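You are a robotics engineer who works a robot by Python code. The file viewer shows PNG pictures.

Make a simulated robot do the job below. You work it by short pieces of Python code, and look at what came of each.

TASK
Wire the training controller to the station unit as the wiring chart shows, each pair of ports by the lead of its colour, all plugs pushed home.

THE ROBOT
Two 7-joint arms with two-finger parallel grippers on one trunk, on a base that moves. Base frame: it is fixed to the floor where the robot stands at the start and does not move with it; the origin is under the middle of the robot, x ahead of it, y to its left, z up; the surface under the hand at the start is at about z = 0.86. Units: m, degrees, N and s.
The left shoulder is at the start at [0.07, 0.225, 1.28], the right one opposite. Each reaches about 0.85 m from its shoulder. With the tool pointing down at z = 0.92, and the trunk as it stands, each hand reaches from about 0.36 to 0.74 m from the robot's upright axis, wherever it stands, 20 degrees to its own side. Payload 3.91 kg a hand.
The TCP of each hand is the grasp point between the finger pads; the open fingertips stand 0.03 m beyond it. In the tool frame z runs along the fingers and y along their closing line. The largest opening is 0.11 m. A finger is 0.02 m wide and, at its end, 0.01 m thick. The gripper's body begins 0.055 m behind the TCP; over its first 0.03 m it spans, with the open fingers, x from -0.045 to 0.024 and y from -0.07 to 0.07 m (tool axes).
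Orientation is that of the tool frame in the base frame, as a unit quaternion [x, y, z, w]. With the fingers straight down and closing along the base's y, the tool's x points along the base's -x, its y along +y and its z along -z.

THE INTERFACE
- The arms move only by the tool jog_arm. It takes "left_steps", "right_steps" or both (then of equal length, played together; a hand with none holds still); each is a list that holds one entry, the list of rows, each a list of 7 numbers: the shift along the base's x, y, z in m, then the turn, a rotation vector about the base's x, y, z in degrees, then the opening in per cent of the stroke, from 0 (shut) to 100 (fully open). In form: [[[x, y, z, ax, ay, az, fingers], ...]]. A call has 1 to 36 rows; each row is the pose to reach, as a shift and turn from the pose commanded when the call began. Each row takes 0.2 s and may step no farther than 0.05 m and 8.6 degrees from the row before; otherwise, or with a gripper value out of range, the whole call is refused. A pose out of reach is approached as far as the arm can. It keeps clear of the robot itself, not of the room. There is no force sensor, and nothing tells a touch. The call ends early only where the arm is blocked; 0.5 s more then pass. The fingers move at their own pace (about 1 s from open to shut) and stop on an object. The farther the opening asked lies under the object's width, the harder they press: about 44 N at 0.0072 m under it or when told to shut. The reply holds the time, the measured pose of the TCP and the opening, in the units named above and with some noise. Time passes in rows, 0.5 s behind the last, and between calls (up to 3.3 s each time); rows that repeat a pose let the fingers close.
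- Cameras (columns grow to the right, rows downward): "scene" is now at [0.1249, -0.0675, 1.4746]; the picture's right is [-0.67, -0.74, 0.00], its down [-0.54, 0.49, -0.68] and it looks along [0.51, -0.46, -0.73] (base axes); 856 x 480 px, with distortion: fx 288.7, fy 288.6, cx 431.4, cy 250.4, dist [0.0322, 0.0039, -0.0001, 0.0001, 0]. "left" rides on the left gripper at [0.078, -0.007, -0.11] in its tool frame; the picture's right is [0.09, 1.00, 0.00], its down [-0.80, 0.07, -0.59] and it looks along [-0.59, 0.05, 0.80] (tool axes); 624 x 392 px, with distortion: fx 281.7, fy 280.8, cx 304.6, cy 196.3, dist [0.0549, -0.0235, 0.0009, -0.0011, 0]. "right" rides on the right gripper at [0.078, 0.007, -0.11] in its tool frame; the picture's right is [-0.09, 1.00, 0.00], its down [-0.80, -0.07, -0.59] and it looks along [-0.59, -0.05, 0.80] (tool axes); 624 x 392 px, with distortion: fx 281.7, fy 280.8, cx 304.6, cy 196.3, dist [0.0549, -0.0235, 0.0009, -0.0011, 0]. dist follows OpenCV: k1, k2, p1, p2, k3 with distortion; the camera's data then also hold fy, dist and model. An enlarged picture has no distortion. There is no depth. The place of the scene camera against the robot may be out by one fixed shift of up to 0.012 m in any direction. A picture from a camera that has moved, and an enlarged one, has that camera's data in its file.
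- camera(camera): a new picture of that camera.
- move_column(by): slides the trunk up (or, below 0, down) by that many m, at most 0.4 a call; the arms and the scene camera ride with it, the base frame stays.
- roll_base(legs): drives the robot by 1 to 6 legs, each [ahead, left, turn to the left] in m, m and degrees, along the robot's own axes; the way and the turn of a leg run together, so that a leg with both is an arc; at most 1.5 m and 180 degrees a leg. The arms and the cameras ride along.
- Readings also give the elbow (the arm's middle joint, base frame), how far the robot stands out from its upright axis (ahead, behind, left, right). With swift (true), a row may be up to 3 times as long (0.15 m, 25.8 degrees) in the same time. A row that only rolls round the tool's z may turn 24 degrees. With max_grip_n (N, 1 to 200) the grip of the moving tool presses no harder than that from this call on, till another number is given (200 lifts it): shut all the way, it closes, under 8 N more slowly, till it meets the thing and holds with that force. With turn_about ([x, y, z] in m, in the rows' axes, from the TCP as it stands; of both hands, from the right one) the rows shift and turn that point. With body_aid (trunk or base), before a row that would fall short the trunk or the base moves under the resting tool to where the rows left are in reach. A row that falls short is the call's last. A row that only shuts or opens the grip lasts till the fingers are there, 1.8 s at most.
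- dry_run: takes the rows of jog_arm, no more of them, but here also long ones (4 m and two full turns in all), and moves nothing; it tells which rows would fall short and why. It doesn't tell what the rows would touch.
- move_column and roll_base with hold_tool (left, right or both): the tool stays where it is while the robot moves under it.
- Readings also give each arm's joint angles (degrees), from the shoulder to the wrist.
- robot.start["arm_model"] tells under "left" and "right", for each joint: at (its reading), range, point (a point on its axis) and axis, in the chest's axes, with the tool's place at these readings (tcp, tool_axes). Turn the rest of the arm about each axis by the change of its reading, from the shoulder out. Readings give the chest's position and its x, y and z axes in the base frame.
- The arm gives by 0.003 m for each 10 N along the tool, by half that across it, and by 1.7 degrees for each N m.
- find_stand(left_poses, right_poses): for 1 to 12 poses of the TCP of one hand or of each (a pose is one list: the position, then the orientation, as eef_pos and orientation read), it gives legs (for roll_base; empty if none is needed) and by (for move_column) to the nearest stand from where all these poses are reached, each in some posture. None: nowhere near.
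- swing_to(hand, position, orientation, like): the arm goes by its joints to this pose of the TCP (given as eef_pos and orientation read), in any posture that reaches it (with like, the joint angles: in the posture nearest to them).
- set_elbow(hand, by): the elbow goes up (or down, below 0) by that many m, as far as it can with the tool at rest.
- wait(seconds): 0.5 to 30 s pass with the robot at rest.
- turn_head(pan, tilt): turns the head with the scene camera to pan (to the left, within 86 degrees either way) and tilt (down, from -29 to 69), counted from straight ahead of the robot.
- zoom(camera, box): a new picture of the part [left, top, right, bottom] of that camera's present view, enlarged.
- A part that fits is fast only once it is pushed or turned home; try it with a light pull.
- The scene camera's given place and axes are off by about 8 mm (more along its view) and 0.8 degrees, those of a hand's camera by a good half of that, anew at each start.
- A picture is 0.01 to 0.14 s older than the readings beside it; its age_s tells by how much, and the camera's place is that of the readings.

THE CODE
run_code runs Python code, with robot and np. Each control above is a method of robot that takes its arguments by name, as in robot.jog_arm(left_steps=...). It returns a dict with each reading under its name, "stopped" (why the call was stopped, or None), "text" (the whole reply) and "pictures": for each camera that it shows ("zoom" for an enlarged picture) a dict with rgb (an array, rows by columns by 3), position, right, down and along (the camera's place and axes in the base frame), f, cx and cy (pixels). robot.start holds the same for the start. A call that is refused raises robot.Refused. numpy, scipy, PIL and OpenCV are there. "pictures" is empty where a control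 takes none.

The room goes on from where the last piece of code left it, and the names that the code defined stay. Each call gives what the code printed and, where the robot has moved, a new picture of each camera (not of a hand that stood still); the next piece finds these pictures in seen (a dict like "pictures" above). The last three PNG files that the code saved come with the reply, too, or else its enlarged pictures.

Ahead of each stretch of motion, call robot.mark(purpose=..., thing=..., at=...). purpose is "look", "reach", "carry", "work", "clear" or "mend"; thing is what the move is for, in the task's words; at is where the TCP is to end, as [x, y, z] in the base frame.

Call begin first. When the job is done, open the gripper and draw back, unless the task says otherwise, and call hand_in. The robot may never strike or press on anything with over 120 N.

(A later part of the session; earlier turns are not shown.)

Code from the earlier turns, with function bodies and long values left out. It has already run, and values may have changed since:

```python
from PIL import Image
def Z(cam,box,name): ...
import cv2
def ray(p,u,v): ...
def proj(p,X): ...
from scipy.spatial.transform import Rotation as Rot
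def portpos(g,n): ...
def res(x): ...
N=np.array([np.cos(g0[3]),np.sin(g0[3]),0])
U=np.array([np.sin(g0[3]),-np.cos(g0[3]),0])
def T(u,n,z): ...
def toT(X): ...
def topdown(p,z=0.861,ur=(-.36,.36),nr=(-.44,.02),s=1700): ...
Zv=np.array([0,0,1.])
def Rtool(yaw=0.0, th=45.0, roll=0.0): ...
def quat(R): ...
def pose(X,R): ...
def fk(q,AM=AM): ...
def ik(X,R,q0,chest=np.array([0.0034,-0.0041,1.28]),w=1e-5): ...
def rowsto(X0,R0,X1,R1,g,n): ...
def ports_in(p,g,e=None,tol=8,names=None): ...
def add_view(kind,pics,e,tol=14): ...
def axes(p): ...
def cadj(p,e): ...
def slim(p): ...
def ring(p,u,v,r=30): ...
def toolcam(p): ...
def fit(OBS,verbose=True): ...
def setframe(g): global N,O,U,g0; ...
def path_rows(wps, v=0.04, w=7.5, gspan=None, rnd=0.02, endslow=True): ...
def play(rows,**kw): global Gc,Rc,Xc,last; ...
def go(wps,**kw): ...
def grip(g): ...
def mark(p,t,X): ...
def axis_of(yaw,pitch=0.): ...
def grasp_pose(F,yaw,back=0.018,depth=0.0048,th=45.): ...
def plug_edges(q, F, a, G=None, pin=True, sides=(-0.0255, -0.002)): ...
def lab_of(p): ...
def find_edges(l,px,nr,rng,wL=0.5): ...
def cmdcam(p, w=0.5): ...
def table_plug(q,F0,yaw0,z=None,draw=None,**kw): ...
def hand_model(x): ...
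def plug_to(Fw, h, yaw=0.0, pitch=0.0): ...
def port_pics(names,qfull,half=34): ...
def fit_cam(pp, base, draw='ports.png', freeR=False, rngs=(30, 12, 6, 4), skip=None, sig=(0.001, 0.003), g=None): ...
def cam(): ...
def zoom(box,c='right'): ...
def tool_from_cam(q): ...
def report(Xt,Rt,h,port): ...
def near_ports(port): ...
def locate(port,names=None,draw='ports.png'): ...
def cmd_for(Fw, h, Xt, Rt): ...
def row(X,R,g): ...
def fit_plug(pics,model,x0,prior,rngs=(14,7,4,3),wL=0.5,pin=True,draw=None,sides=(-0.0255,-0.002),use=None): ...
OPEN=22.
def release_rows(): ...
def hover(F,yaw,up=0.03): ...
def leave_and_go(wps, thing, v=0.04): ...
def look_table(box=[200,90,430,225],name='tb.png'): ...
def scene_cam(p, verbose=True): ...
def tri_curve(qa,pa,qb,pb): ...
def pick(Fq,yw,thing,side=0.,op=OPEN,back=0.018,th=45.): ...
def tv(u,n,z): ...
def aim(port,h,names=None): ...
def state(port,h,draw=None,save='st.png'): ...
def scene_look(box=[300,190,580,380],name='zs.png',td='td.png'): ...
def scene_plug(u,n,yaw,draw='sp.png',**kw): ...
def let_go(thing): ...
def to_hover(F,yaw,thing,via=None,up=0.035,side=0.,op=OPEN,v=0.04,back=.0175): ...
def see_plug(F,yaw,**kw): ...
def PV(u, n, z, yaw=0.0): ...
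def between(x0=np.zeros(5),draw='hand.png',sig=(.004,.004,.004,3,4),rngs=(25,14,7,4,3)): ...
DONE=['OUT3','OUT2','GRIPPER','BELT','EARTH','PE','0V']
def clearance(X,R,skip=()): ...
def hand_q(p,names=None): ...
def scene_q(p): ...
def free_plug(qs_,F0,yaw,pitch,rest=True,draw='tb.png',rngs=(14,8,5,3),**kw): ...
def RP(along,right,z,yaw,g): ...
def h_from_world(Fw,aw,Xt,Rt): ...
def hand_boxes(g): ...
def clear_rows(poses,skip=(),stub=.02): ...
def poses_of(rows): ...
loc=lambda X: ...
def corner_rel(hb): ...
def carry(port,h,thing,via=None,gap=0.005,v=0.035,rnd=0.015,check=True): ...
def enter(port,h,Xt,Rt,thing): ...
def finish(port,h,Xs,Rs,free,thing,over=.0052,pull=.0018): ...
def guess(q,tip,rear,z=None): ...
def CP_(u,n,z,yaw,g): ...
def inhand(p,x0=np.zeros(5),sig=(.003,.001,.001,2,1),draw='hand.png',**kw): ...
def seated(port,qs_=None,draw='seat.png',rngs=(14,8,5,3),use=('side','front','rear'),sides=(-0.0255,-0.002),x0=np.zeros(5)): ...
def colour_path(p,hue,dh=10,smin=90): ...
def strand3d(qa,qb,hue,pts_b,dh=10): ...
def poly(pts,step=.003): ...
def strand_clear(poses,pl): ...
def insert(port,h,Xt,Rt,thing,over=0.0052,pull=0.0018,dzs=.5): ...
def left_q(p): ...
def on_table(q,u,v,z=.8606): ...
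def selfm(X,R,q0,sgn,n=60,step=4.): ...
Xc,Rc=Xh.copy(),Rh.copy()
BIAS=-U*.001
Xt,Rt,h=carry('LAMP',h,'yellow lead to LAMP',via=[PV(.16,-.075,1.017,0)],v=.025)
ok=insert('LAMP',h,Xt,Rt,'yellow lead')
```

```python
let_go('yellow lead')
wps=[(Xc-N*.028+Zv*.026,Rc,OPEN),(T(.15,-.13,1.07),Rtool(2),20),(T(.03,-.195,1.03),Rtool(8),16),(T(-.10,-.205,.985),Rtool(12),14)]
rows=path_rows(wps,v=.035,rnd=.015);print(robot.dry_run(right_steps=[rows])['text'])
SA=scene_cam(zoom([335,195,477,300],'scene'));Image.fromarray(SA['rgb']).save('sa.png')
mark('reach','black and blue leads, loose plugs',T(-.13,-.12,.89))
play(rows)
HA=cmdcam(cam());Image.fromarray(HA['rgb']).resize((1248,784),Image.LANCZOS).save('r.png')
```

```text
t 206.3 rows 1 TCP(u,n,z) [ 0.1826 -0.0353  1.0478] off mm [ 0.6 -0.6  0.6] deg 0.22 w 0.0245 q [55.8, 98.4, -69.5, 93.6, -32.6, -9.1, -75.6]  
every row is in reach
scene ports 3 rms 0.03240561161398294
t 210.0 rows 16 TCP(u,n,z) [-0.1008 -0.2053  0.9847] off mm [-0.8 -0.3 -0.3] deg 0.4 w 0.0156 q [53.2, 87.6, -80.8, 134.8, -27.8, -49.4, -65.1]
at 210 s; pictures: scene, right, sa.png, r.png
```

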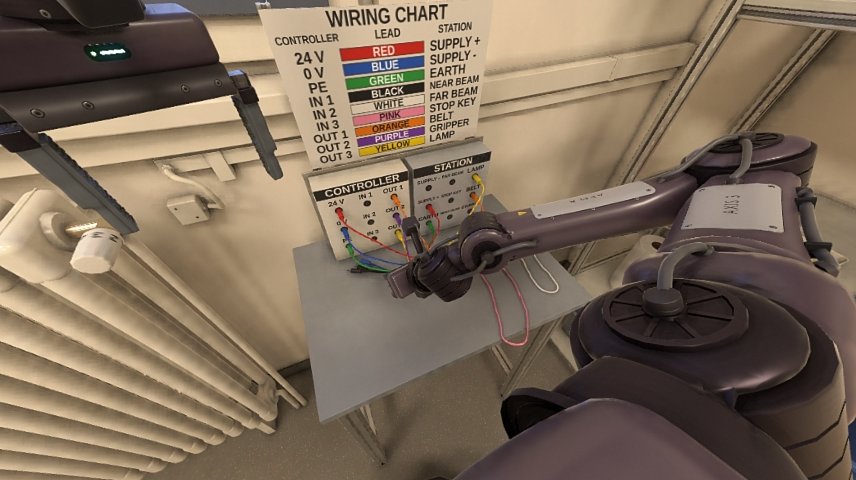

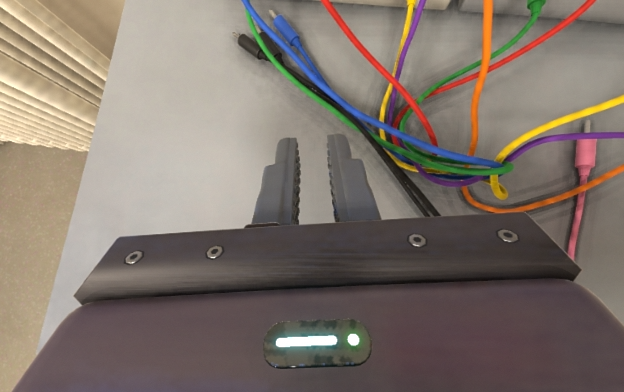

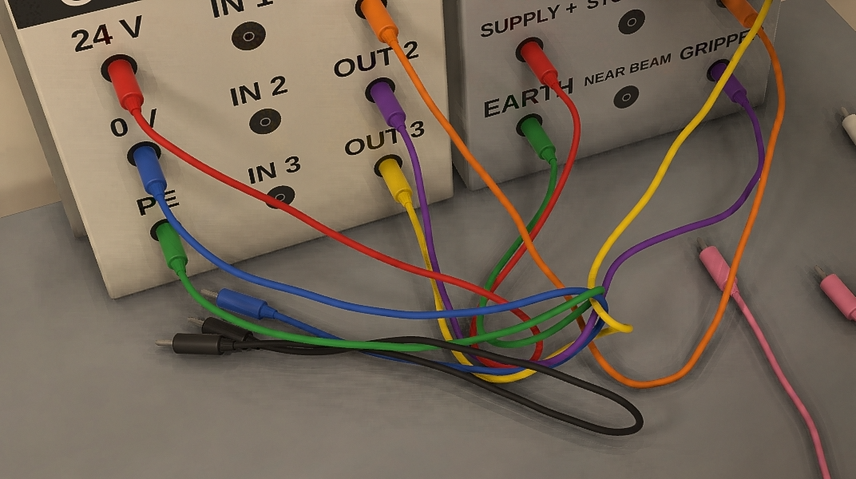

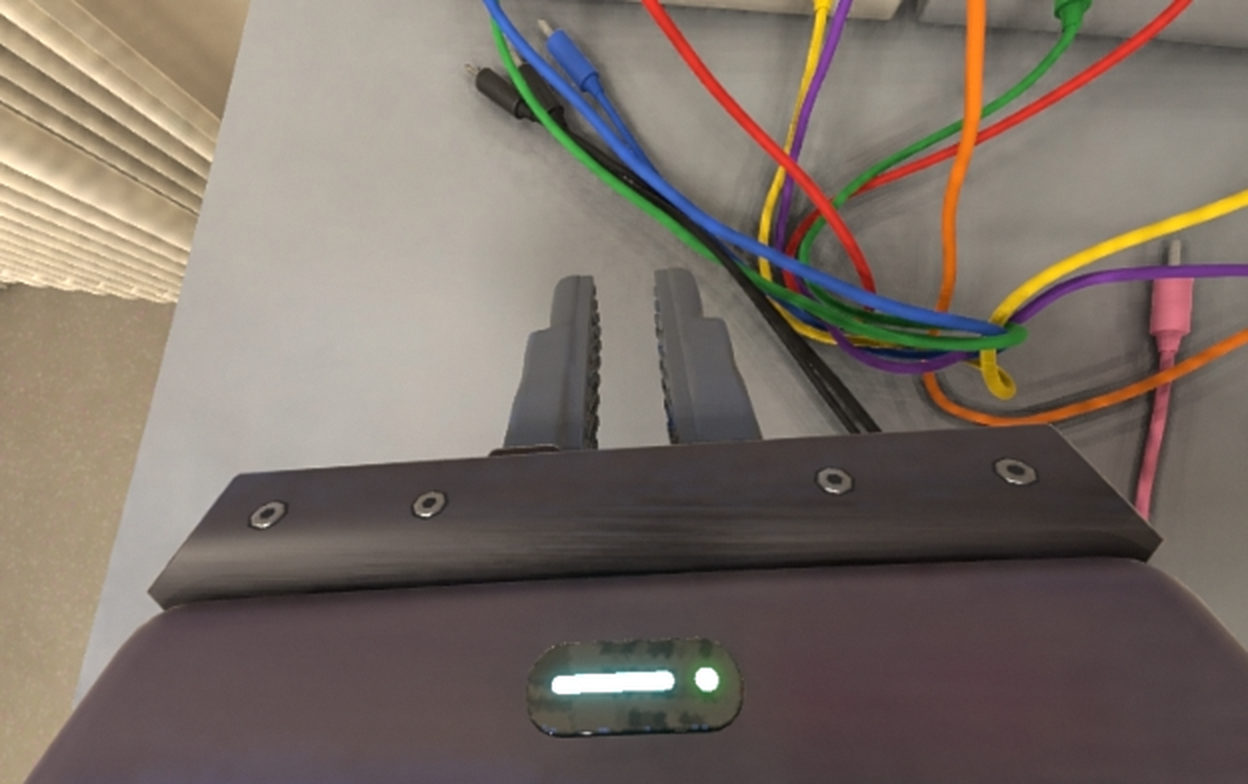

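```python
HB=cmdcam(zoom([220,0,400,150]));Image.fromarray(cv2.resize(HB['rgb'],None,fx=2,fy=2,interpolation=cv2.INTER_CUBIC)).save('hb.png')
HC=cmdcam(zoom([340,100,530,225]));Image.fromarray(cv2.resize(HC['rgb'],None,fx=2,fy=2,interpolation=cv2.INTER_CUBIC)).save('hc.png')
Image.fromarray(cv2.resize(SA['rgb'][200:460,130:690],None,fx=2.5,fy=2.5,interpolation=cv2.INTER_CUBIC)).save('sa2.png')
print(HB['rgb'].shape,HC['rgb'].shape)
```

```text
(388, 624, 3) (388, 624, 3)
at 210 s; pictures: hb.png, hc.png, sa2.png
```

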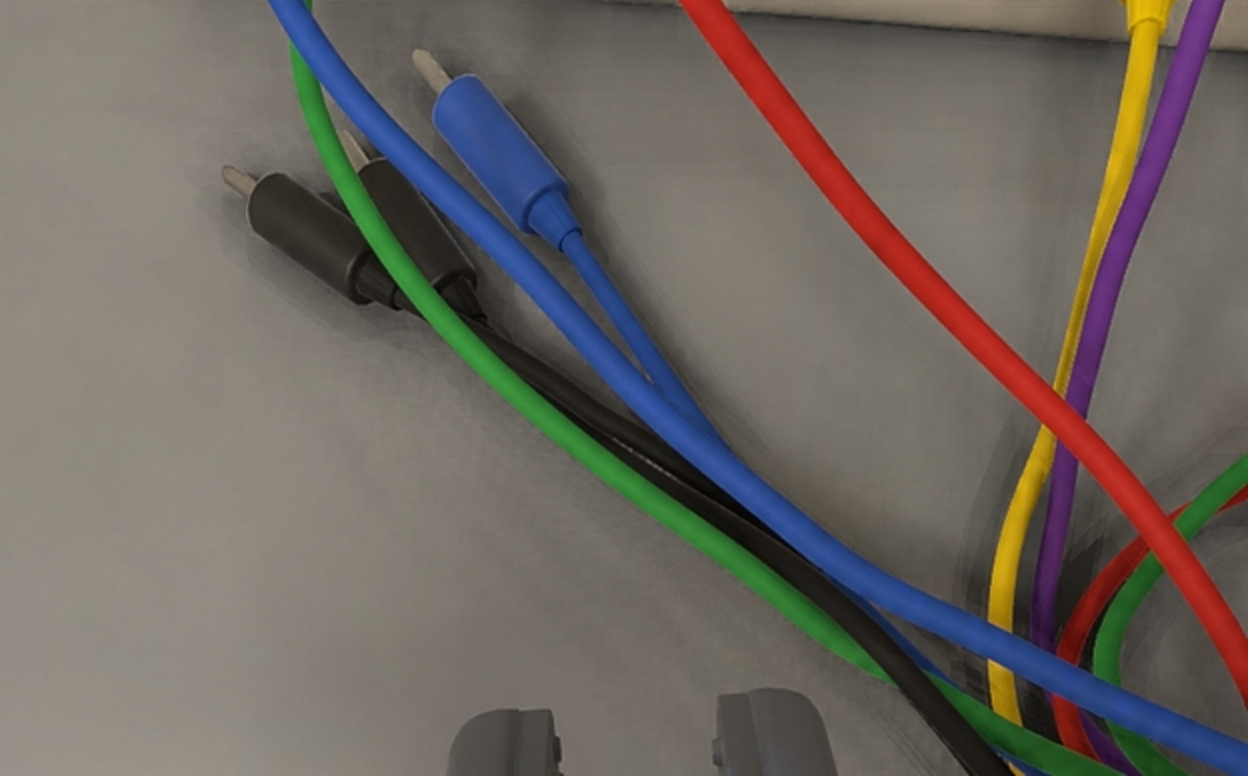

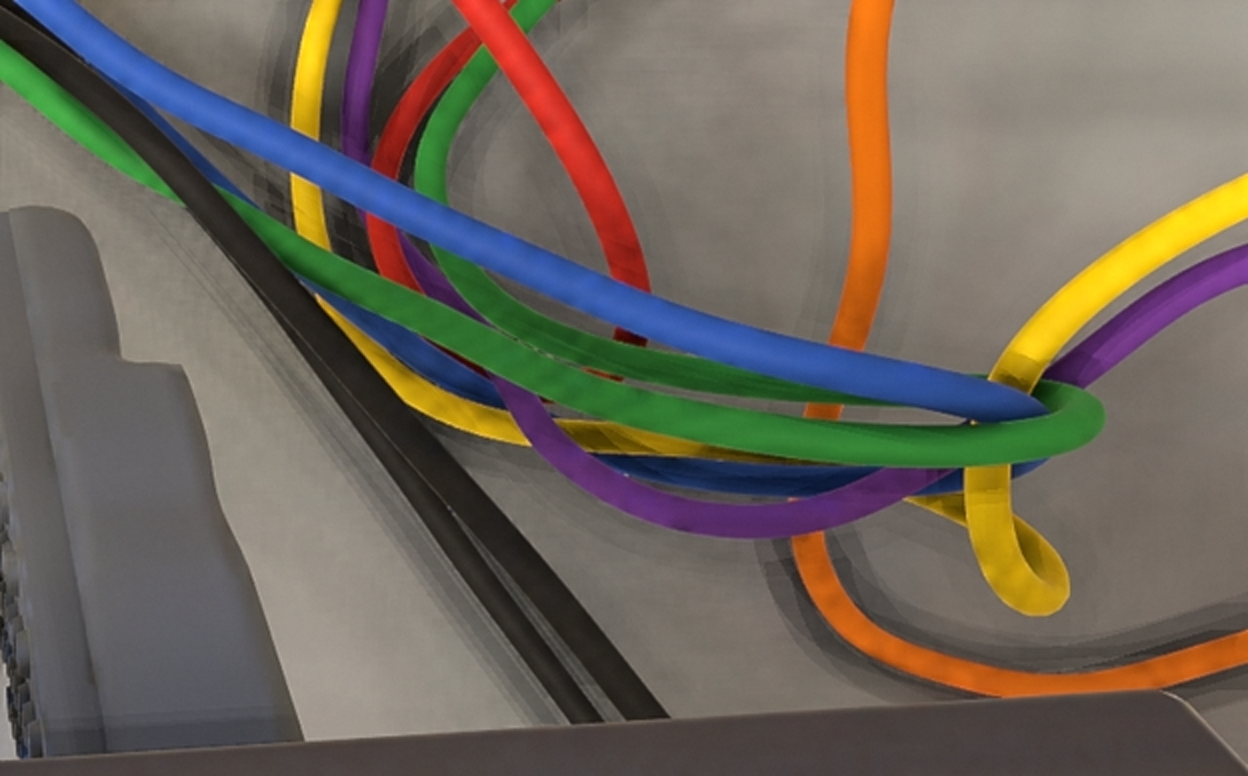

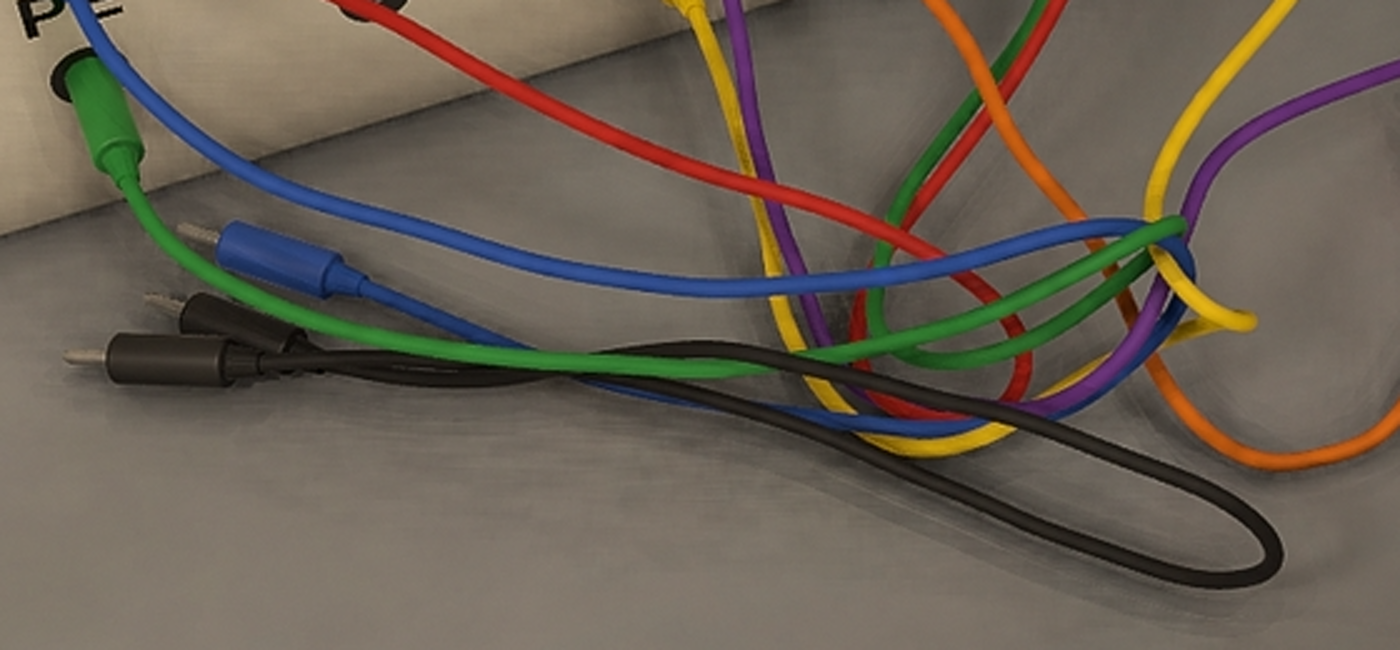

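```python
def tri_poly(qa,pa,qb,pb,zr=(.858,1.04)):
    pa=np.array(pa,float);L=np.r_[0,np.cumsum(np.linalg.norm(np.diff(pa,axis=0),axis=1))]
    from scipy.interpolate import CubicSpline
    A_=CubicSpline(L,pa)(np.arange(0,L[-1],.25));out=[]
    for u,v in pb:
        o,d=ray(qb,u,v);zs_=np.arange(*zr,.0002);X=o+np.outer((zs_-o[2])/d[2],d);px=proj(qa,X)
        D=np.linalg.norm(px[:,None]-A_[None],axis=2).min(1);i=D.argmin();w=zs_[D<D[i]+1.]
        out.append(toT(X[i]));print('  ',toT(X[i]).round(3),'err %.1f px  z range %.3f-%.3f'%(D[i],w.min(),w.max()))
    return np.array(out)
s2=lambda P_:[(130+(x+.5)/2.5-.5,200+(y+.5)/2.5-.5) for x,y in P_];h2=lambda P_:[((x+.5)/2-.5,(y+.5)/2-.5) for x,y in P_]
gS=s2([(130,190),(160,237),(215,277),(290,313),(400,343),(520,360),(650,368),(760,365),(850,351),(950,326),(1050,285),(1130,243),(1175,225)])
bS=s2([(78,0),(115,70),(180,130),(270,183),(400,222),(520,258),(650,283),(770,288),(900,276),(1000,253),(1080,232),(1130,228)])
rS=[(137,112),(160,140),(200,166),(260,198)]+s2([(400,20),(520,88),(640,148),(760,187),(860,218),(940,260),(1000,308),(1023,350)])
kuS=s2([(300,347),(350,368),(430,381),(520,375),(600,357),(700,347),(800,362),(900,387),(1030,420),(1150,470),(1240,510),(1275,555)])
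klS=s2([(268,366),(330,360),(400,362),(500,368),(620,380),(720,398),(820,430),(920,475),(1020,520),(1120,558),(1220,581)])
b2S=s2([(362,288),(430,318),(500,348),(600,384),(720,402),(820,419),(900,427),(980,422)])
print('green');G1=tri_poly(SA,gS,HB,h2([(303,80),(335,160),(390,250),(460,335),(550,420),(650,498),(750,568),(850,645)]));G2=tri_poly(SA,gS,HC,h2([(290,248),(420,320),(560,385),(720,425),(900,445),(1040,440)]))
print('blue');B1=tri_poly(SA,bS,HB,h2([(300,25),(350,95),(440,187),(540,283),(640,395),(740,483),(850,570),(980,640)]));B2=tri_poly(SA,bS,HC,h2([(420,212),(560,278),(720,338),(900,385)]))
print('red');R1=tri_poly(SA,rS,HB,h2([(710,15),(780,115),(870,225),(980,335),(1080,438),(1170,545),(1230,640)]))
print('black up');KU=tri_poly(SA,kuS,HB,h2([(600,440),(700,500),(800,570),(880,650),(960,745)]));KU2=tri_poly(SA,kuS,HC,h2([(330,340),(450,480),(560,610),(630,700)]))
print('black low');KL=tri_poly(SA,klS,HB,h2([(490,342),(560,387),(650,440)]));KL2=tri_poly(SA,klS,HC,h2([(400,470),(490,595),(575,705)]))
print('b2');B3=tri_poly(SA,b2S,HB,h2([(585,262),(640,348),(700,422),(900,635)]))
```

```text
green
   [-0.181 -0.054  0.901] err 0.0 px  z range 0.900-0.903
   [-0.174 -0.067  0.899] err 0.1 px  z range 0.898-0.901
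   [-0.163 -0.08   0.897] err 0.1 px  z range 0.895-0.898
   [-0.149 -0.093  0.896] err 0.1 px  z range 0.894-0.897
   [-0.132 -0.106  0.896] err 0.1 px  z range 0.894-0.897
   [-0.114 -0.117  0.896] err 0.1 px  z range 0.894-0.898
   [-0.097 -0.127  0.897] err 0.1 px  z range 0.895-0.899
   [-0.081 -0.141  0.904] err 0.1 px  z range 0.902-0.906
   [-0.061 -0.154  0.912] err 0.0 px  z range 0.911-0.914
   [-0.047 -0.164  0.923] err 0.1 px  z range 0.921-0.925
   [-0.035 -0.173  0.933] err 0.1 px  z range 0.932-0.935
   [-0.021 -0.177  0.941] err 0.0 px  z range 0.940-0.942
   [-0.007 -0.179  0.947] err 0.1 px  z range 0.946-0.948
   [ 0.006 -0.176  0.946] err 0.1 px  z range 0.945-0.948
blue
   [-0.163 -0.084  0.948] err 0.0 px  z range 0.947-0.949
   [-0.156 -0.092  0.945] err 0.1 px  z range 0.944-0.947
   [-0.143 -0.101  0.942] err 0.0 px  z range 0.940-0.944
   [-0.129 -0.111  0.938] err 0.1 px  z range 0.937-0.940
   [-0.114 -0.124  0.937] err 0.0 px  z range 0.935-0.938
   [-0.099 -0.133  0.935] err 0.1 px  z range 0.933-0.937
   [-0.084 -0.144  0.936] err 0.1 px  z range 0.934-0.938
   [-0.066 -0.151  0.935] err 0.0 px  z range 0.934-0.937
   [-0.052 -0.157  0.936] err 0.1 px  z range 0.935-0.938
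   [-0.038 -0.164  0.942] err 0.1 px  z range 0.941-0.944
   [-0.025 -0.171  0.949] err 0.1 px  z range 0.947-0.951
   [-0.009 -0.174  0.951] err 0.0 px  z range 0.950-0.953
red
   [-0.109 -0.09   0.961] err 0.1 px  z range 0.959-0.963
   [-0.1   -0.094  0.951] err 0.0 px  z range 0.949-0.953
   [-0.087 -0.098  0.938] err 0.0 px  z range 0.936-0.941
   [-0.07  -0.103  0.925] err 0.0 px  z range 0.922-0.928
   [-0.054 -0.115  0.922] err 0.1 px  z range 0.919-0.925
   [-0.041 -0.129  0.922] err 0.0 px  z range 0.918-0.925
   [-0.03  -0.139  0.917] err 0.0 px  z range 0.913-0.920
black up
   [-0.128 -0.093  0.867] err 0.1 px  z range 0.865-0.869
   [-0.108 -0.109  0.881] err 0.1 px  z range 0.879-0.884
   [-0.09  -0.129  0.901] err 0.1 px  z range 0.899-0.903
   [-0.077 -0.145  0.912] err 0.1 px  z range 0.911-0.914
   [-0.065 -0.159  0.918] err 0.0 px  z range 0.916-0.920
   [-0.056 -0.165  0.916] err 0.0 px  z range 0.914-0.918
   [-0.041 -0.181  0.92 ] err 0.1 px  z range 0.918-0.921
   [-0.028 -0.194  0.921] err 0.1 px  z range 0.919-0.923
   [-0.019 -0.203  0.918] err 0.1 px  z range 0.916-0.920
black low
   [-0.151 -0.076  0.868] err 0.0 px  z range 0.865-0.870
   [-0.136 -0.084  0.869] err 0.1 px  z range 0.866-0.871
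   [-0.119 -0.091  0.866] err 0.1 px  z range 0.864-0.868
   [-0.035 -0.167  0.867] err 0.1 px  z range 0.865-0.869
   [-0.02  -0.183  0.863] err 0.0 px  z range 0.861-0.865
   [-0.006 -0.197  0.863] err 0.0 px  z range 0.861-0.865
b2
   [-0.137 -0.054  0.86 ] err 0.1 px  z range 0.858-0.862
   [-0.124 -0.07   0.86 ] err 0.1 px  z range 0.858-0.862
   [-0.111 -0.082  0.858] err 1.6 px  z range 0.858-0.860
   [-0.07  -0.12   0.861] err 0.0 px  z range 0.859-0.863
at 210 s; pictures: none, as the robot has not moved
```

```python
GRN=poly([(-.182,-.037,.9027),*G1,*G2]);BLUE=poly([(-.182,-.037,.963),(-.179,-.055,.959),(-.172,-.072,.953),*B1,*B2]);RED=poly([(-.182,-.037,1.023),(-.176,-.053,1.018),(-.16,-.068,1.006),(-.135,-.081,.985),*R1,(-.022,-.152,.905)])
BKU=poly([(-.152,-.073,.863),*KU,*KU2[1:]]);BKL=poly([(-.163,-.068,.865),*KL,(-.08,-.12,.872),*KL2])
PL_={}
for nm,tip,rear in(('b2',(420,52),(548,205)),('kL',(226,170),(368,272)),('kR',(342,133),(455,283))):
    (t_,r_)=h2([tip,rear]);A_=on_table(HB,*t_,z=.8646);B_=on_table(HB,*r_,z=.8646);d=(A_-B_)[:2];L=np.linalg.norm(d);yw=np.degrees(np.arctan2(-d[0],d[1]));F_=A_[:2]-d/L*.014
    print(nm,F_.round(4),round(yw,1),round(L,4));PL_[nm]=(T(*F_,.8646),yw)
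Fb,yb,info=table_plug(HB,*PL_['b2'],draw='tb.png',rngs=(14,7,4));print(toT(Fb),yb,info['med'])
PUR=poly([(-.047,-.037,.963),(-.047,-.055,.955),(-.05,-.08,.93),(-.055,-.11,.895),(-.055,-.135,.875)]);YEL=poly([(-.047,-.037,.9027),(-.048,-.06,.897),(-.055,-.095,.88),(-.06,-.125,.866)])
for yt in(5,15,22,30,38):
  for roll in(0,12):
    X,R=grasp_pose(Fb-axis_of(yb)*.019,yt,back=0);c=Fb-axis_of(yb)*.019;Rr=Rot.from_rotvec(axis_of(yt)*np.radians(roll)).as_matrix();X=c+Rr@(X-c);R=Rr@R
    print(yt,roll,'G',strand_clear([(X,R,20)],GRN),'B',strand_clear([(X,R,20)],BLUE),'R',strand_clear([(X,R,20)],RED),'P',strand_clear([(X,R,20)],PUR));b=clear_rows([(X,R,20)])
```

```text
b2 [-0.1643 -0.0265] 45.1 0.0414
kL [-0.1952 -0.0518] 59.7 0.0357
kR [-0.1767 -0.0451] 43.1 0.0388
[-0.1657 -0.0256  0.8632] 44.73594028999017 0.14331610902333541
5 0 G -10.4 mm (L1 row 0 at 39 mm) B -31.8 mm (body row 0 at 114 mm) R -18.4 mm (body row 0 at 138 mm) P 18.6 mm (body row 0 at 108 mm)
clear: PE-stub 2 (L1,row 0), PE 11 (L1,row 0), 24V-stub 12 (cam,row 0), 24V 13 (cam,row 0), panel 23 (R0,row 0)
5 12 G -8.3 mm (body row 0 at 120 mm) B -35.0 mm (body row 0 at 117 mm) R -21.5 mm (body row 0 at 156 mm) P 10.2 mm (body row 0 at 99 mm)
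clear: PE-stub 8 (L1,row 0), PE 11 (L1,row 0), 0V-stub 22 (body,row 0), panel 23 (R0,row 0), OUT3-stub 29 (body,row 0)
15 0 G -8.7 mm (L1 row 0 at 45 mm) B -32.7 mm (body row 0 at 111 mm) R -26.2 mm (body row 0 at 141 mm) P 4.8 mm (body row 0 at 99 mm)
clear: PE-stub 5 (L1,row 0), 24V-stub 13 (cam,row 0), PE 15 (L1,row 0), 24V 15 (cam,row 0), panel 20 (R0,row 0)
15 12 G -5.4 mm (body row 0 at 111 mm) B -33.2 mm (body row 0 at 111 mm) R -30.9 mm (body row 0 at 159 mm) P -4.7 mm (body row 0 at 102 mm)
clear: PE-stub 10 (L1,row 0), PE 13 (L1,row 0), OUT3-stub 17 (body,row 0), panel 20 (R0,row 0), OUT2-stub 20 (body,row 0)
22 0 G -6.4 mm (L1 row 0 at 51 mm) B -32.3 mm (body row 0 at 111 mm) R -29.6 mm (body row 0 at 141 mm) P -3.4 mm (body row 0 at 87 mm)
clear: PE-stub 7 (L1,row 0), 24V-stub 14 (cam,row 0), 24V 17 (cam,row 0), PE 18 (L1,row 0), panel 18 (R0,row 0)
22 12 G -3.0 mm (body row 0 at 108 mm) B -31.3 mm (body row 0 at 111 mm) R -33.8 mm (body row 0 at 159 mm) P -13.8 mm (body row 0 at 87 mm)
clear: OUT3-stub 9 (body,row 0), OUT2-stub 11 (body,row 0), PE-stub 11 (L1,row 0), PE 16 (L1,row 0), panel 18 (cam,row 0)
30 0 G -3.9 mm (L1 row 0 at 57 mm) B -32.6 mm (body row 0 at 111 mm) R -32.5 mm (body row 0 at 141 mm) P -10.9 mm (body row 0 at 72 mm)
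clear: PE-stub 10 (L1,row 0), OUT2-stub 10 (body,row 0), OUT3-stub 12 (body,row 0), 24V-stub 15 (cam,row 0), panel 16 (R0,row 0)
30 12 G -1.1 mm (body row 0 at 108 mm) B -29.8 mm (body row 0 at 111 mm) R -35.1 mm (body row 0 at 150 mm) P -22.7 mm (body row 0 at 69 mm)
clear: OUT3-stub 0 (body,row 0), OUT2-stub 1 (body,row 0), panel 9 (cam,row 0), OUT3 11 (body,row 0), PE-stub 12 (L1,row 0)
38 0 G -3.5 mm (body row 0 at 111 mm) B -32.4 mm (body row 0 at 114 mm) R -34.3 mm (body row 0 at 141 mm) P -17.5 mm (body row 0 at 57 mm)
clear: OUT3-stub -0 (body,row 0), OUT2-stub -0 (body,row 0), OUT2 12 (body,row 0), PE-stub 13 (L1,row 0), panel 15 (R0,row 0)
38 12 G 0.3 mm (body row 0 at 111 mm) B -27.9 mm (body row 0 at 114 mm) R -35.0 mm (body row 0 at 144 mm) P -30.3 mm (body row 0 at 51 mm)
clear: OUT3-stub -2 (body,row 0), OUT2-stub -2 (body,row 0), panel 2 (cam,row 0), OUT3 2 (body,row 0), OUT2 5 (body,row 0)
at 210 s; pictures: tb.png
```

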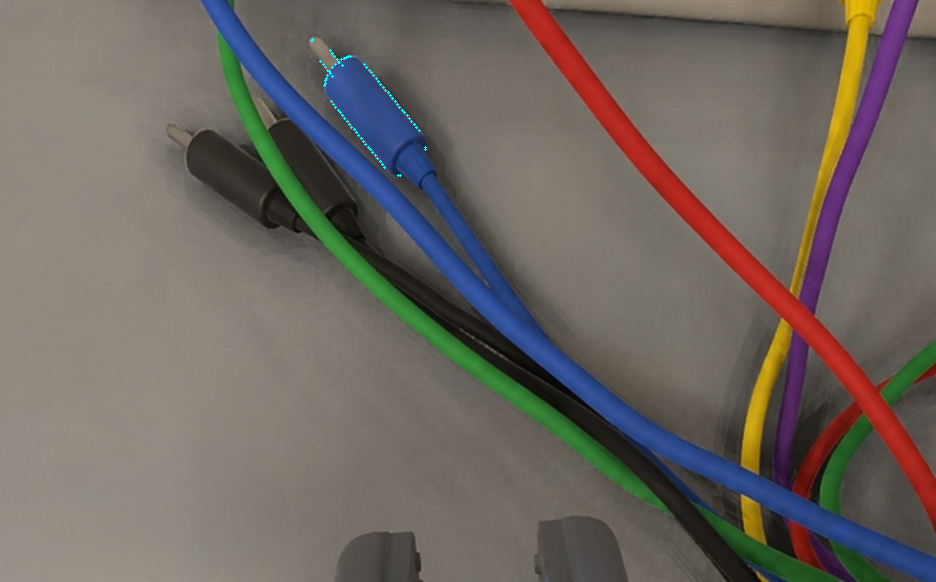

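```python
for P_ in KU2: print(P_.round(3),((proj(SA,T(*P_))[0]-[130,200])*2.5).round(0))
# continue the upper strand in the loop's vertical plane, from the scene picture
d_=T(*KU2[-1])-T(*KU2[1]);d_[2]=0;d_/=np.linalg.norm(d_);nrm=np.cross(d_,Zv)
for uv in s2([(1150,470),(1200,490),(1240,510),(1275,555)]):
    o,d=ray(SA,*uv);print(toT(o+d*((T(*KU2[-1])-o)@nrm)/(d@nrm)).round(3))
def PP(u,n,z,yaw,th,g,inset=.008):
    R=Rtool(yaw,th);return T(u,n,z)-R[:,2]*(.0306-inset),R,g
for th in(15,25,35):
  for p_ in((-.024,-.198,.919),(-.018,-.204,.917)):
    w=[PP(*p_,44,th,14)];print(th,p_,strand_clear(w,GRN),strand_clear(w,BLUE))
for end in((0.02,-.42,.92,20,15),(-.04,-.41,.92,10,10),(0.02,-.42,.92,20,0),(-.04,-.41,.92,10,0)):
    wps=[PP(-.01,-.215,.965,44,25,14),PP(-.018,-.204,.917,44,25,14),PP(0,-.27,.94,35,20,2),PP(.005,-.34,.95,25,end[4],2),PP(*end,2)]
    rows=path_rows(wps,v=.03,rnd=.003);print(end,len(rows),robot.dry_run(right_steps=[rows])['text'][:600])
```

```text
[-0.056 -0.165  0.916] [864. 378.]
[-0.041 -0.181  0.92 ] [955. 399.]
[-0.028 -0.194  0.921] [1038.  422.]
[-0.019 -0.203  0.918] [1096.  447.]
[-0.011 -0.211  0.916]
[-0.003 -0.218  0.914]
[ 0.003 -0.224  0.911]
[ 0.009 -0.23   0.899]
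15 (-0.024, -0.198, 0.919) -3.3 mm (R1 row 0 at 246 mm) 2.2 mm (R1 row 0 at 237 mm)
15 (-0.018, -0.204, 0.917) 2.9 mm (R1 row 0 at 252 mm) 10.9 mm (R1 row 0 at 237 mm)
25 (-0.024, -0.198, 0.919) -0.5 mm (R1 row 0 at 249 mm) 7.0 mm (R1 row 0 at 237 mm)
25 (-0.018, -0.204, 0.917) 6.7 mm (R1 row 0 at 255 mm) 15.5 mm (R1 row 0 at 237 mm)
35 (-0.024, -0.198, 0.919) 3.1 mm (R1 row 0 at 252 mm) 11.1 mm (R1 row 0 at 237 mm)
35 (-0.018, -0.204, 0.917) 10.0 mm (R1 row 0 at 255 mm) 19.2 mm (R1 row 0 at 237 mm)
(0.02, -0.42, 0.92, 20, 15) 20 right hand would fall short: row 16, 17, 18, 19, 20 (row 16: joint 4, 5 at its end (1 is at the shoulder); short by 0.017 m and 1.0 degrees; the last pose is in reach with the trunk moved by 0.05 m; with body_aid the robot looks for a place from which the rows are in reach)
(-0.04, -0.41, 0.92, 10, 10) 20 right hand would fall short: row 16, 17, 18, 19, 20 (row 16: joint 4 at its end (1 is at the shoulder); short by 0.016 m and 3.0 degrees; the last pose is in reach with the trunk moved by 0.05 m; with body_aid the robot looks for a place from which the rows are in reach)
(0.02, -0.42, 0.92, 20, 0) 21 right hand would fall short: row 19, 20, 21 (row 19: joint 4 at its end (1 is at the shoulder); short by 0.006 m and 0.0 degrees; the last pose is in reach with the trunk moved by 0.05 m; with body_aid the robot looks for a place from which the rows are in reach)
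(-0.04, -0.41, 0.92, 10, 0) 21 right hand would fall short: row 19, 20, 21 (row 19: joint 4 at its end (1 is at the shoulder); short by 0.007 m and 1.0 degrees; the last pose is in reach with the trunk moved by 0.05 m; with body_aid the robot looks for a place from which the rows are in reach)
at 210 s; pictures: scene
```

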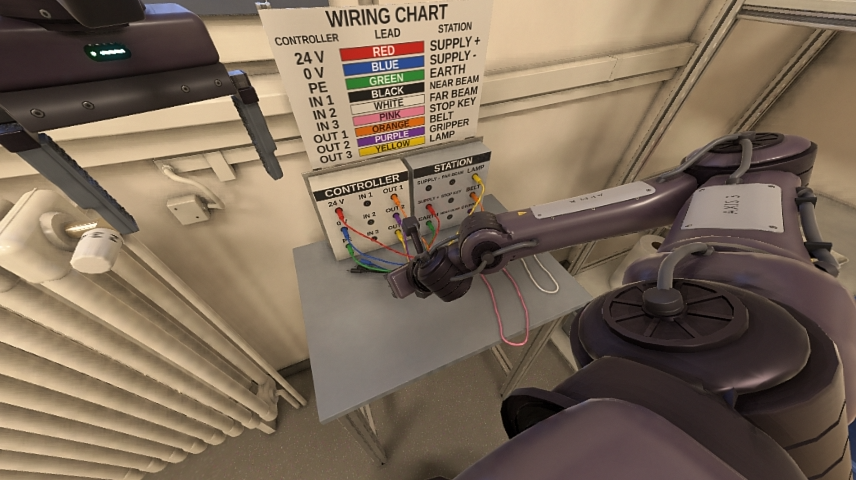

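```python
P1=(-.019,-.203,.9175)
for end in((0.02,-.42,.90,20,-5),(-.03,-.41,.895,12,-8)):
    wps=[PP(-.012,-.212,.965,44,22,14),PP(*P1,44,22,14),PP(0,-.27,.93,35,15,2),PP(.005,-.34,.925,25,4,2),PP(*end,2)]
    rows=path_rows(wps,v=.03,rnd=.003);print(end,len(rows),robot.dry_run(right_steps=[rows])['text'][:600])
wps=[PP(-.025,-.215,.975,38,27,14),PP(-.012,-.210,.955,44,22,14),PP(*P1,44,22,14)]
rows=path_rows(wps,v=.025,rnd=.006);pp=poses_of(rows);print(strand_clear(pp,GRN),strand_clear(pp,BLUE),[strand_clear([p_],BKU) for p_ in pp[-5:]])
mark('reach','black lead (to draw it out from under the green and blue leads)',wps[-1][0])
play(rows)
p=Z('right',[230,60,400,220],'zr.png');qs=scene_look([335,195,520,340],td=None)
```

```text
(0.02, -0.42, 0.9, 20, -5) 20 every row is in reach
(-0.03, -0.41, 0.895, 12, -8) 20 every row is in reach
3.6 mm (R1 row 8 at 252 mm) 11.8 mm (R1 row 8 at 237 mm) ['42.6 mm (R0 row 0 at 198 mm)', '31.3 mm (R0 row 0 at 198 mm)', '14.4 mm (L0 row 0 at 198 mm)', '5.2 mm (L0 row 0 at 189 mm)', '5.4 mm (L0 row 0 at 192 mm)']
t 212.4 rows 10 TCP(u,n,z) [-0.0134 -0.2098  0.9379] off mm [-0.3 -0.7 -0.6] deg 0.32 w 0.0156 q [52.9, 94.2, -74.7, 118.2, -47.1, -6.7, -94.4]  
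scene ports 3 rms 0.02106415610811353
at 212 s; pictures: scene, right, zr.png, zs.png
```

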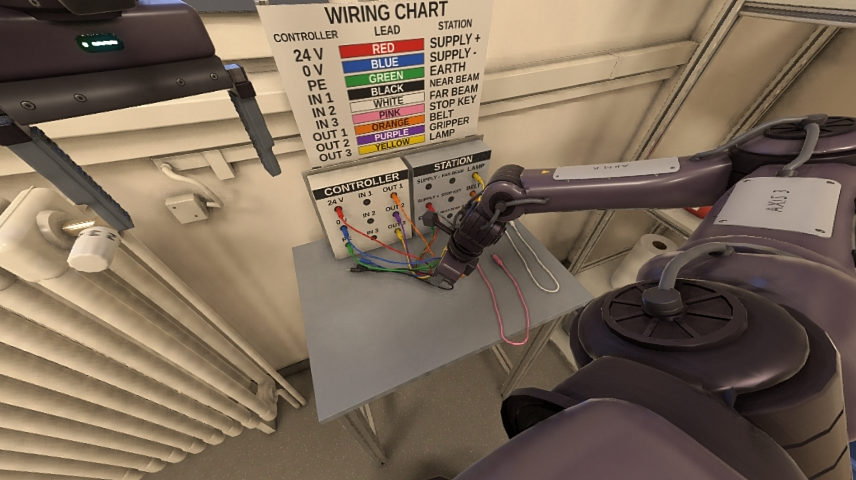

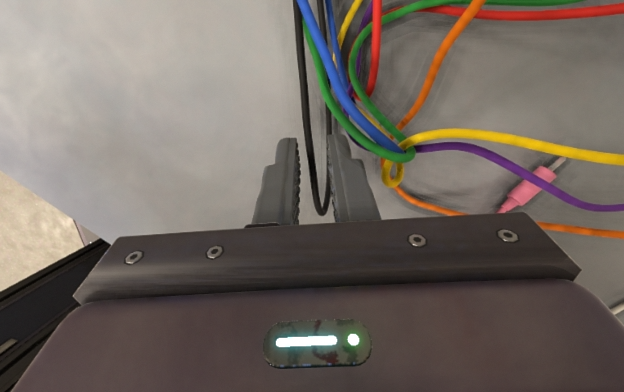

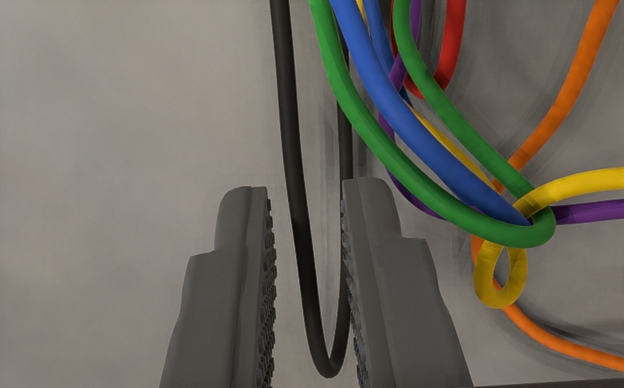

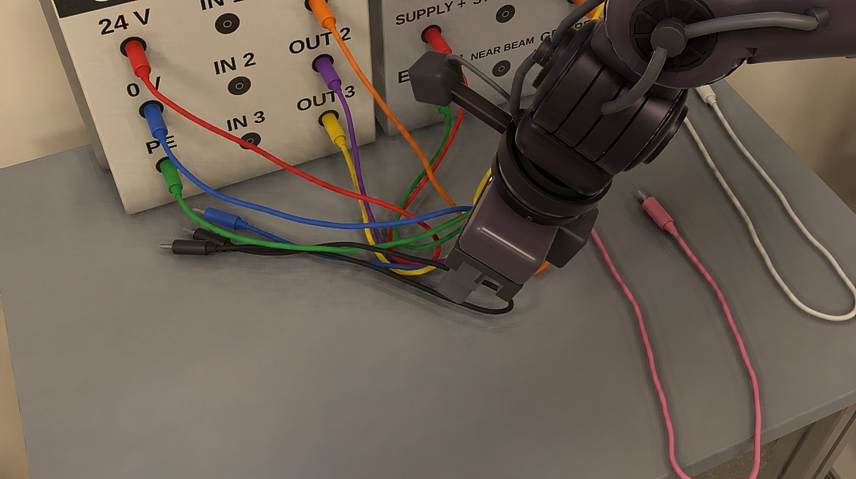

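```python
q=cmdcam(p)
K=tri_poly(SA,kuS,q,[(283,60),(289,130),(297,200),(304,260),(311,320)],zr=(.89,.95))
print(np.array([(T(*k)-Xc)@Rc for k in K]).round(4))
```

```text
[-0.046 -0.178  0.921] err 0.1 px  z range 0.920-0.922
   [-0.036 -0.188  0.923] err 0.1 px  z range 0.922-0.924
   [-0.026 -0.198  0.922] err 0.1 px  z range 0.921-0.923
   [-0.017 -0.207  0.919] err 0.1 px  z range 0.918-0.920
   [-0.006 -0.217  0.917] err 0.1 px  z range 0.916-0.918
[[ 0.0352 -0.0024  0.0328]
 [ 0.0231 -0.0023  0.0262]
 [ 0.0095 -0.0018  0.0216]
 [-0.0038 -0.0014  0.0192]
 [-0.0176 -0.0009  0.0156]]
at 212 s; pictures: none, as the robot has not moved
```

```python
play([row(Xc,Rc,2.2)])
mark('carry','black lead, out from under the green and blue leads',PP(0.0,-.415,.895,16,-6,2)[0])
go([PP(0,-.26,.928,36,15,2.2),PP(.005,-.335,.927,26,4,2.2)],v=.022,rnd=.015)
qs=scene_look([335,195,535,365],td=None)
```

```text
t 213.9 rows 1 TCP(u,n,z) [-0.0131 -0.2101  0.9376] off mm [-0.  -1.  -0.9] deg 0.26 w 0.0021 q [52.8, 94.3, -74.7, 118.3, -47.0, -6.8, -94.5]  
t 216.1 rows 9 TCP(u,n,z) [ 0.0051 -0.3364  0.9512] off mm [-0.6  0.1  1.7] deg 0.23 w 0.0038 q [51.2, 99.4, -70.9, 136.3, -68.8, -11.7, -60.9]  
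scene ports 3 rms 0.03273680501480363
at 216 s; pictures: scene, right, zs.png
```

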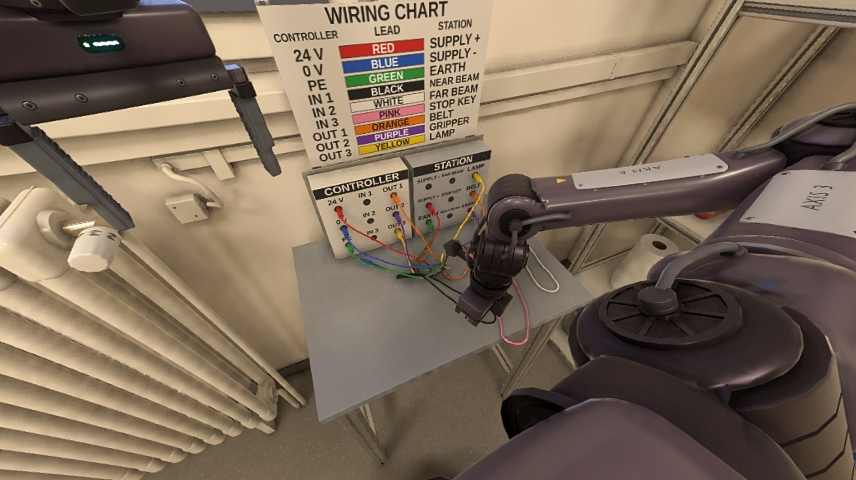

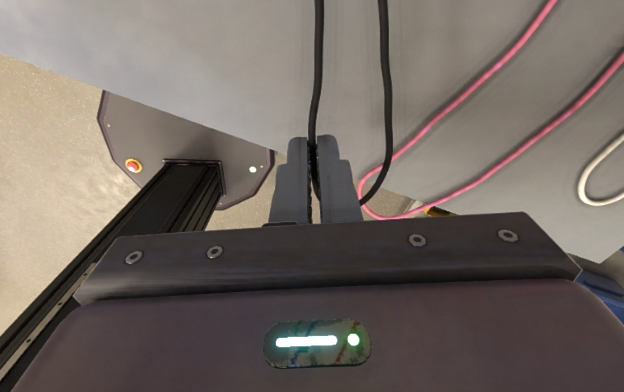

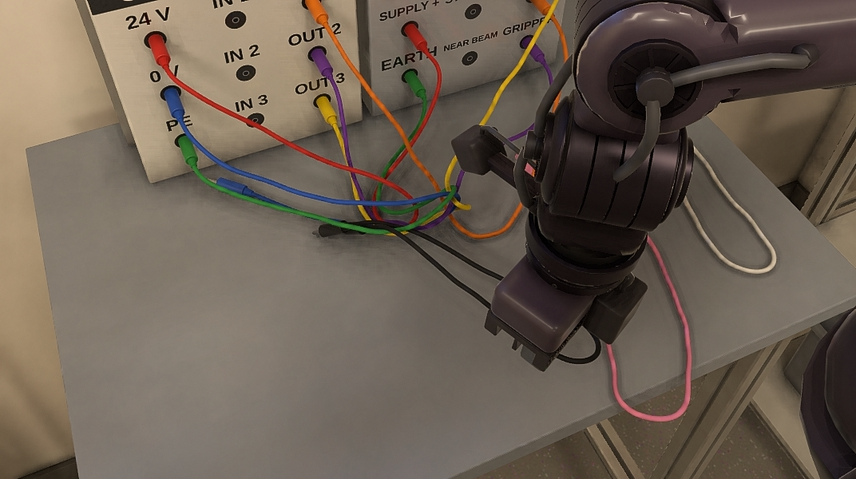

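```python
pA=Z('scene',[380,250,455,295],'za.png')
```

```text
at 216 s; pictures: za.png
```

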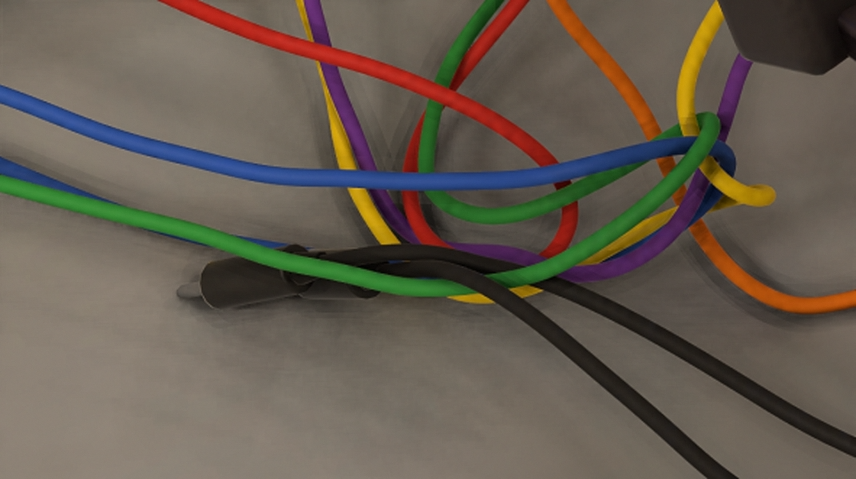

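```python
wps=[PP(.022,-.38,.935,26,-5,2.2)]
rows=path_rows(wps,v=.014);t=robot.dry_run(right_steps=[rows])['text'];print(t[:400])
if 'every row' in t:
    play(rows)
    pA=Z('scene',[380,245,475,310],'za.png')
```

```text
every row is in reach
t 218.3 rows 5 TCP(u,n,z) [ 0.0199 -0.3791  0.9567] off mm [-1.2 -0.8 -0.8] deg 0.18 w 0.0038 q [53.8, 99.9, -72.1, 139.0, -77.8, -7.0, -57.4]
at 219 s; pictures: scene, right, za.png
```

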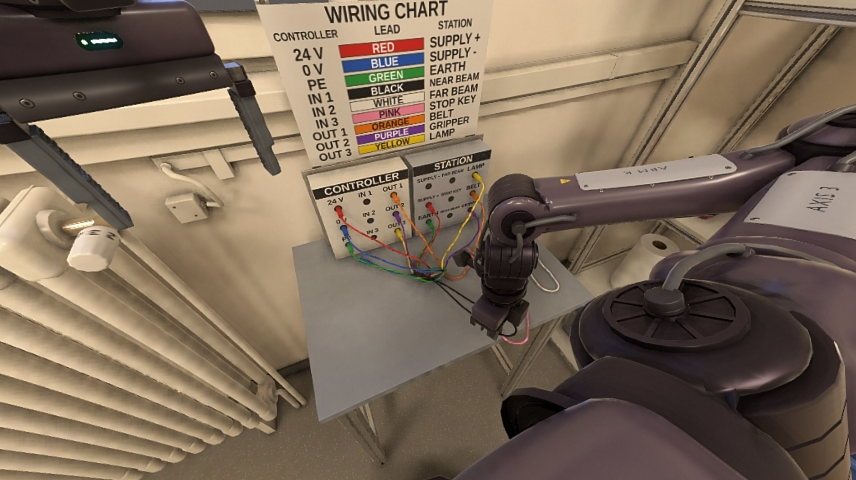

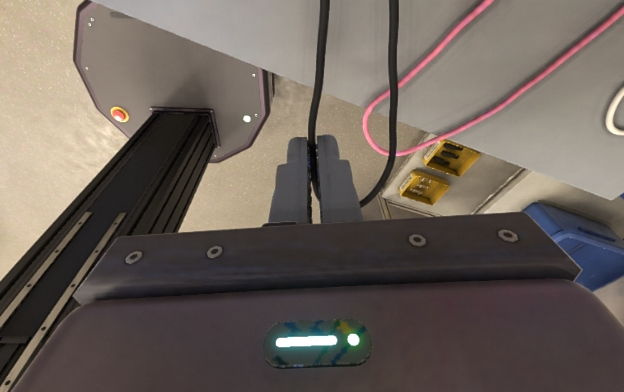

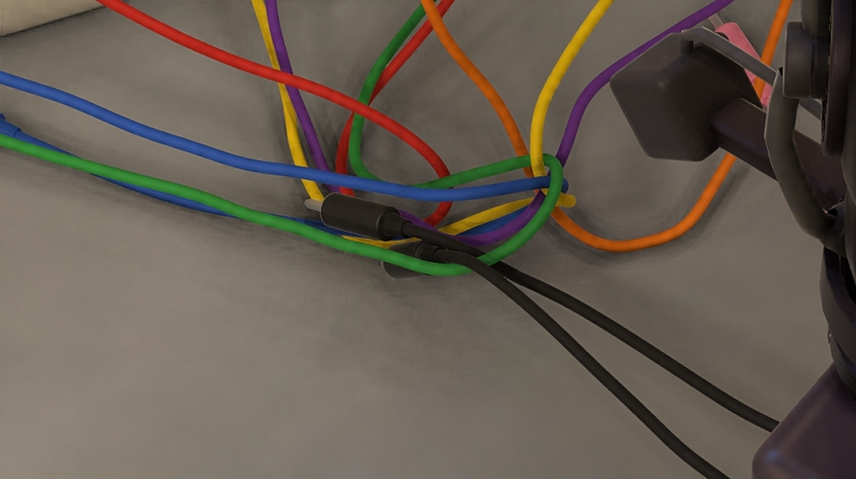

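```python
pA=Z('scene',[405,258,453,290],'za.png');qs=scene_look([335,195,535,365],td=None)
```

```text
scene ports 2 rms 0.015440330765891859
at 220 s; pictures: za.png, zs.png
```

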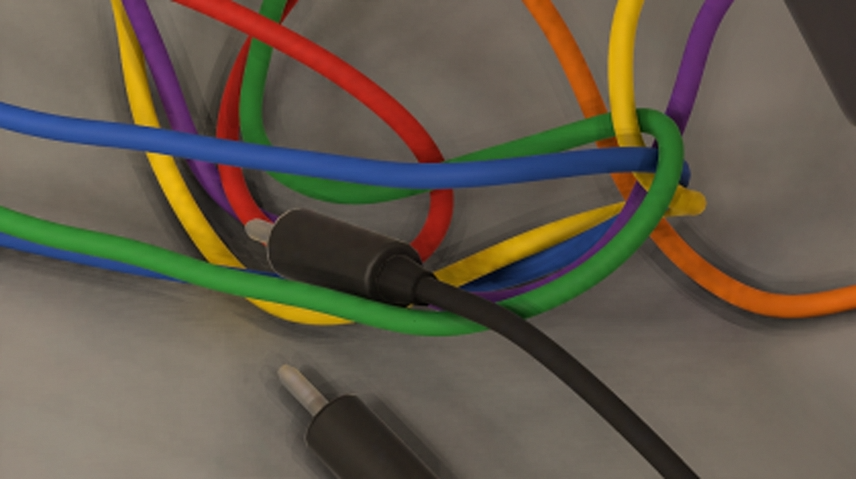

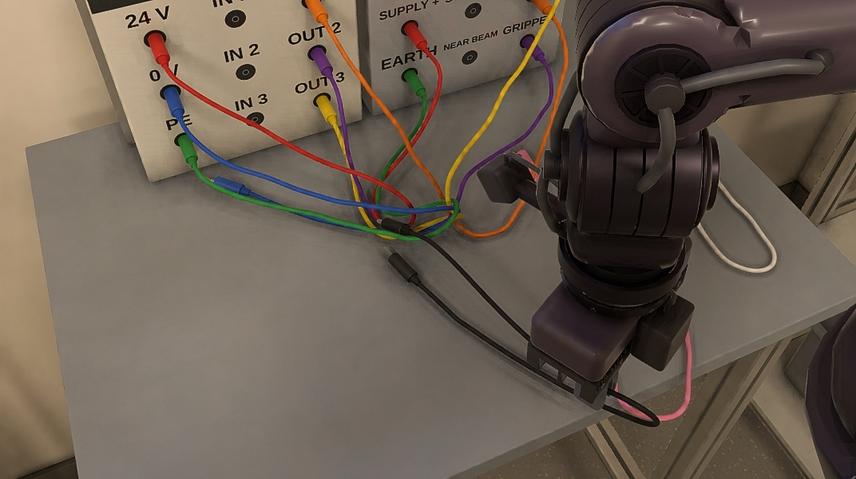

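```python
for e in((.025,-.435,.925,22,-12),(.04,-.43,.93,24,-10),(.0,-.435,.915,18,-14),(.06,-.42,.94,26,-8)):
  for e2 in((-.06,-.40,.875,8,-8),):
    rows=path_rows([PP(*e,2.2),PP(*e2,2.2)],v=.018,rnd=.004);print(e,e2,len(rows),robot.dry_run(right_steps=[rows])['text'][:250])
pA=Z('scene',[405,258,453,290],'za.png');qs=scene_look([335,195,535,365])
```

```text
(0.025, -0.435, 0.925, 22, -12) (-0.06, -0.4, 0.875, 8, -8) 13 every row is in reach
(0.04, -0.43, 0.93, 24, -10) (-0.06, -0.4, 0.875, 8, -8) 13 every row is in reach
(0.0, -0.435, 0.915, 18, -14) (-0.06, -0.4, 0.875, 8, -8) 11 every row is in reach
(0.06, -0.42, 0.94, 26, -8) (-0.06, -0.4, 0.875, 8, -8) 15 every row is in reach
scene ports 2 rms 0.01613260694250613
at 220 s; pictures: scene, za.png, zs.png, td.png
```

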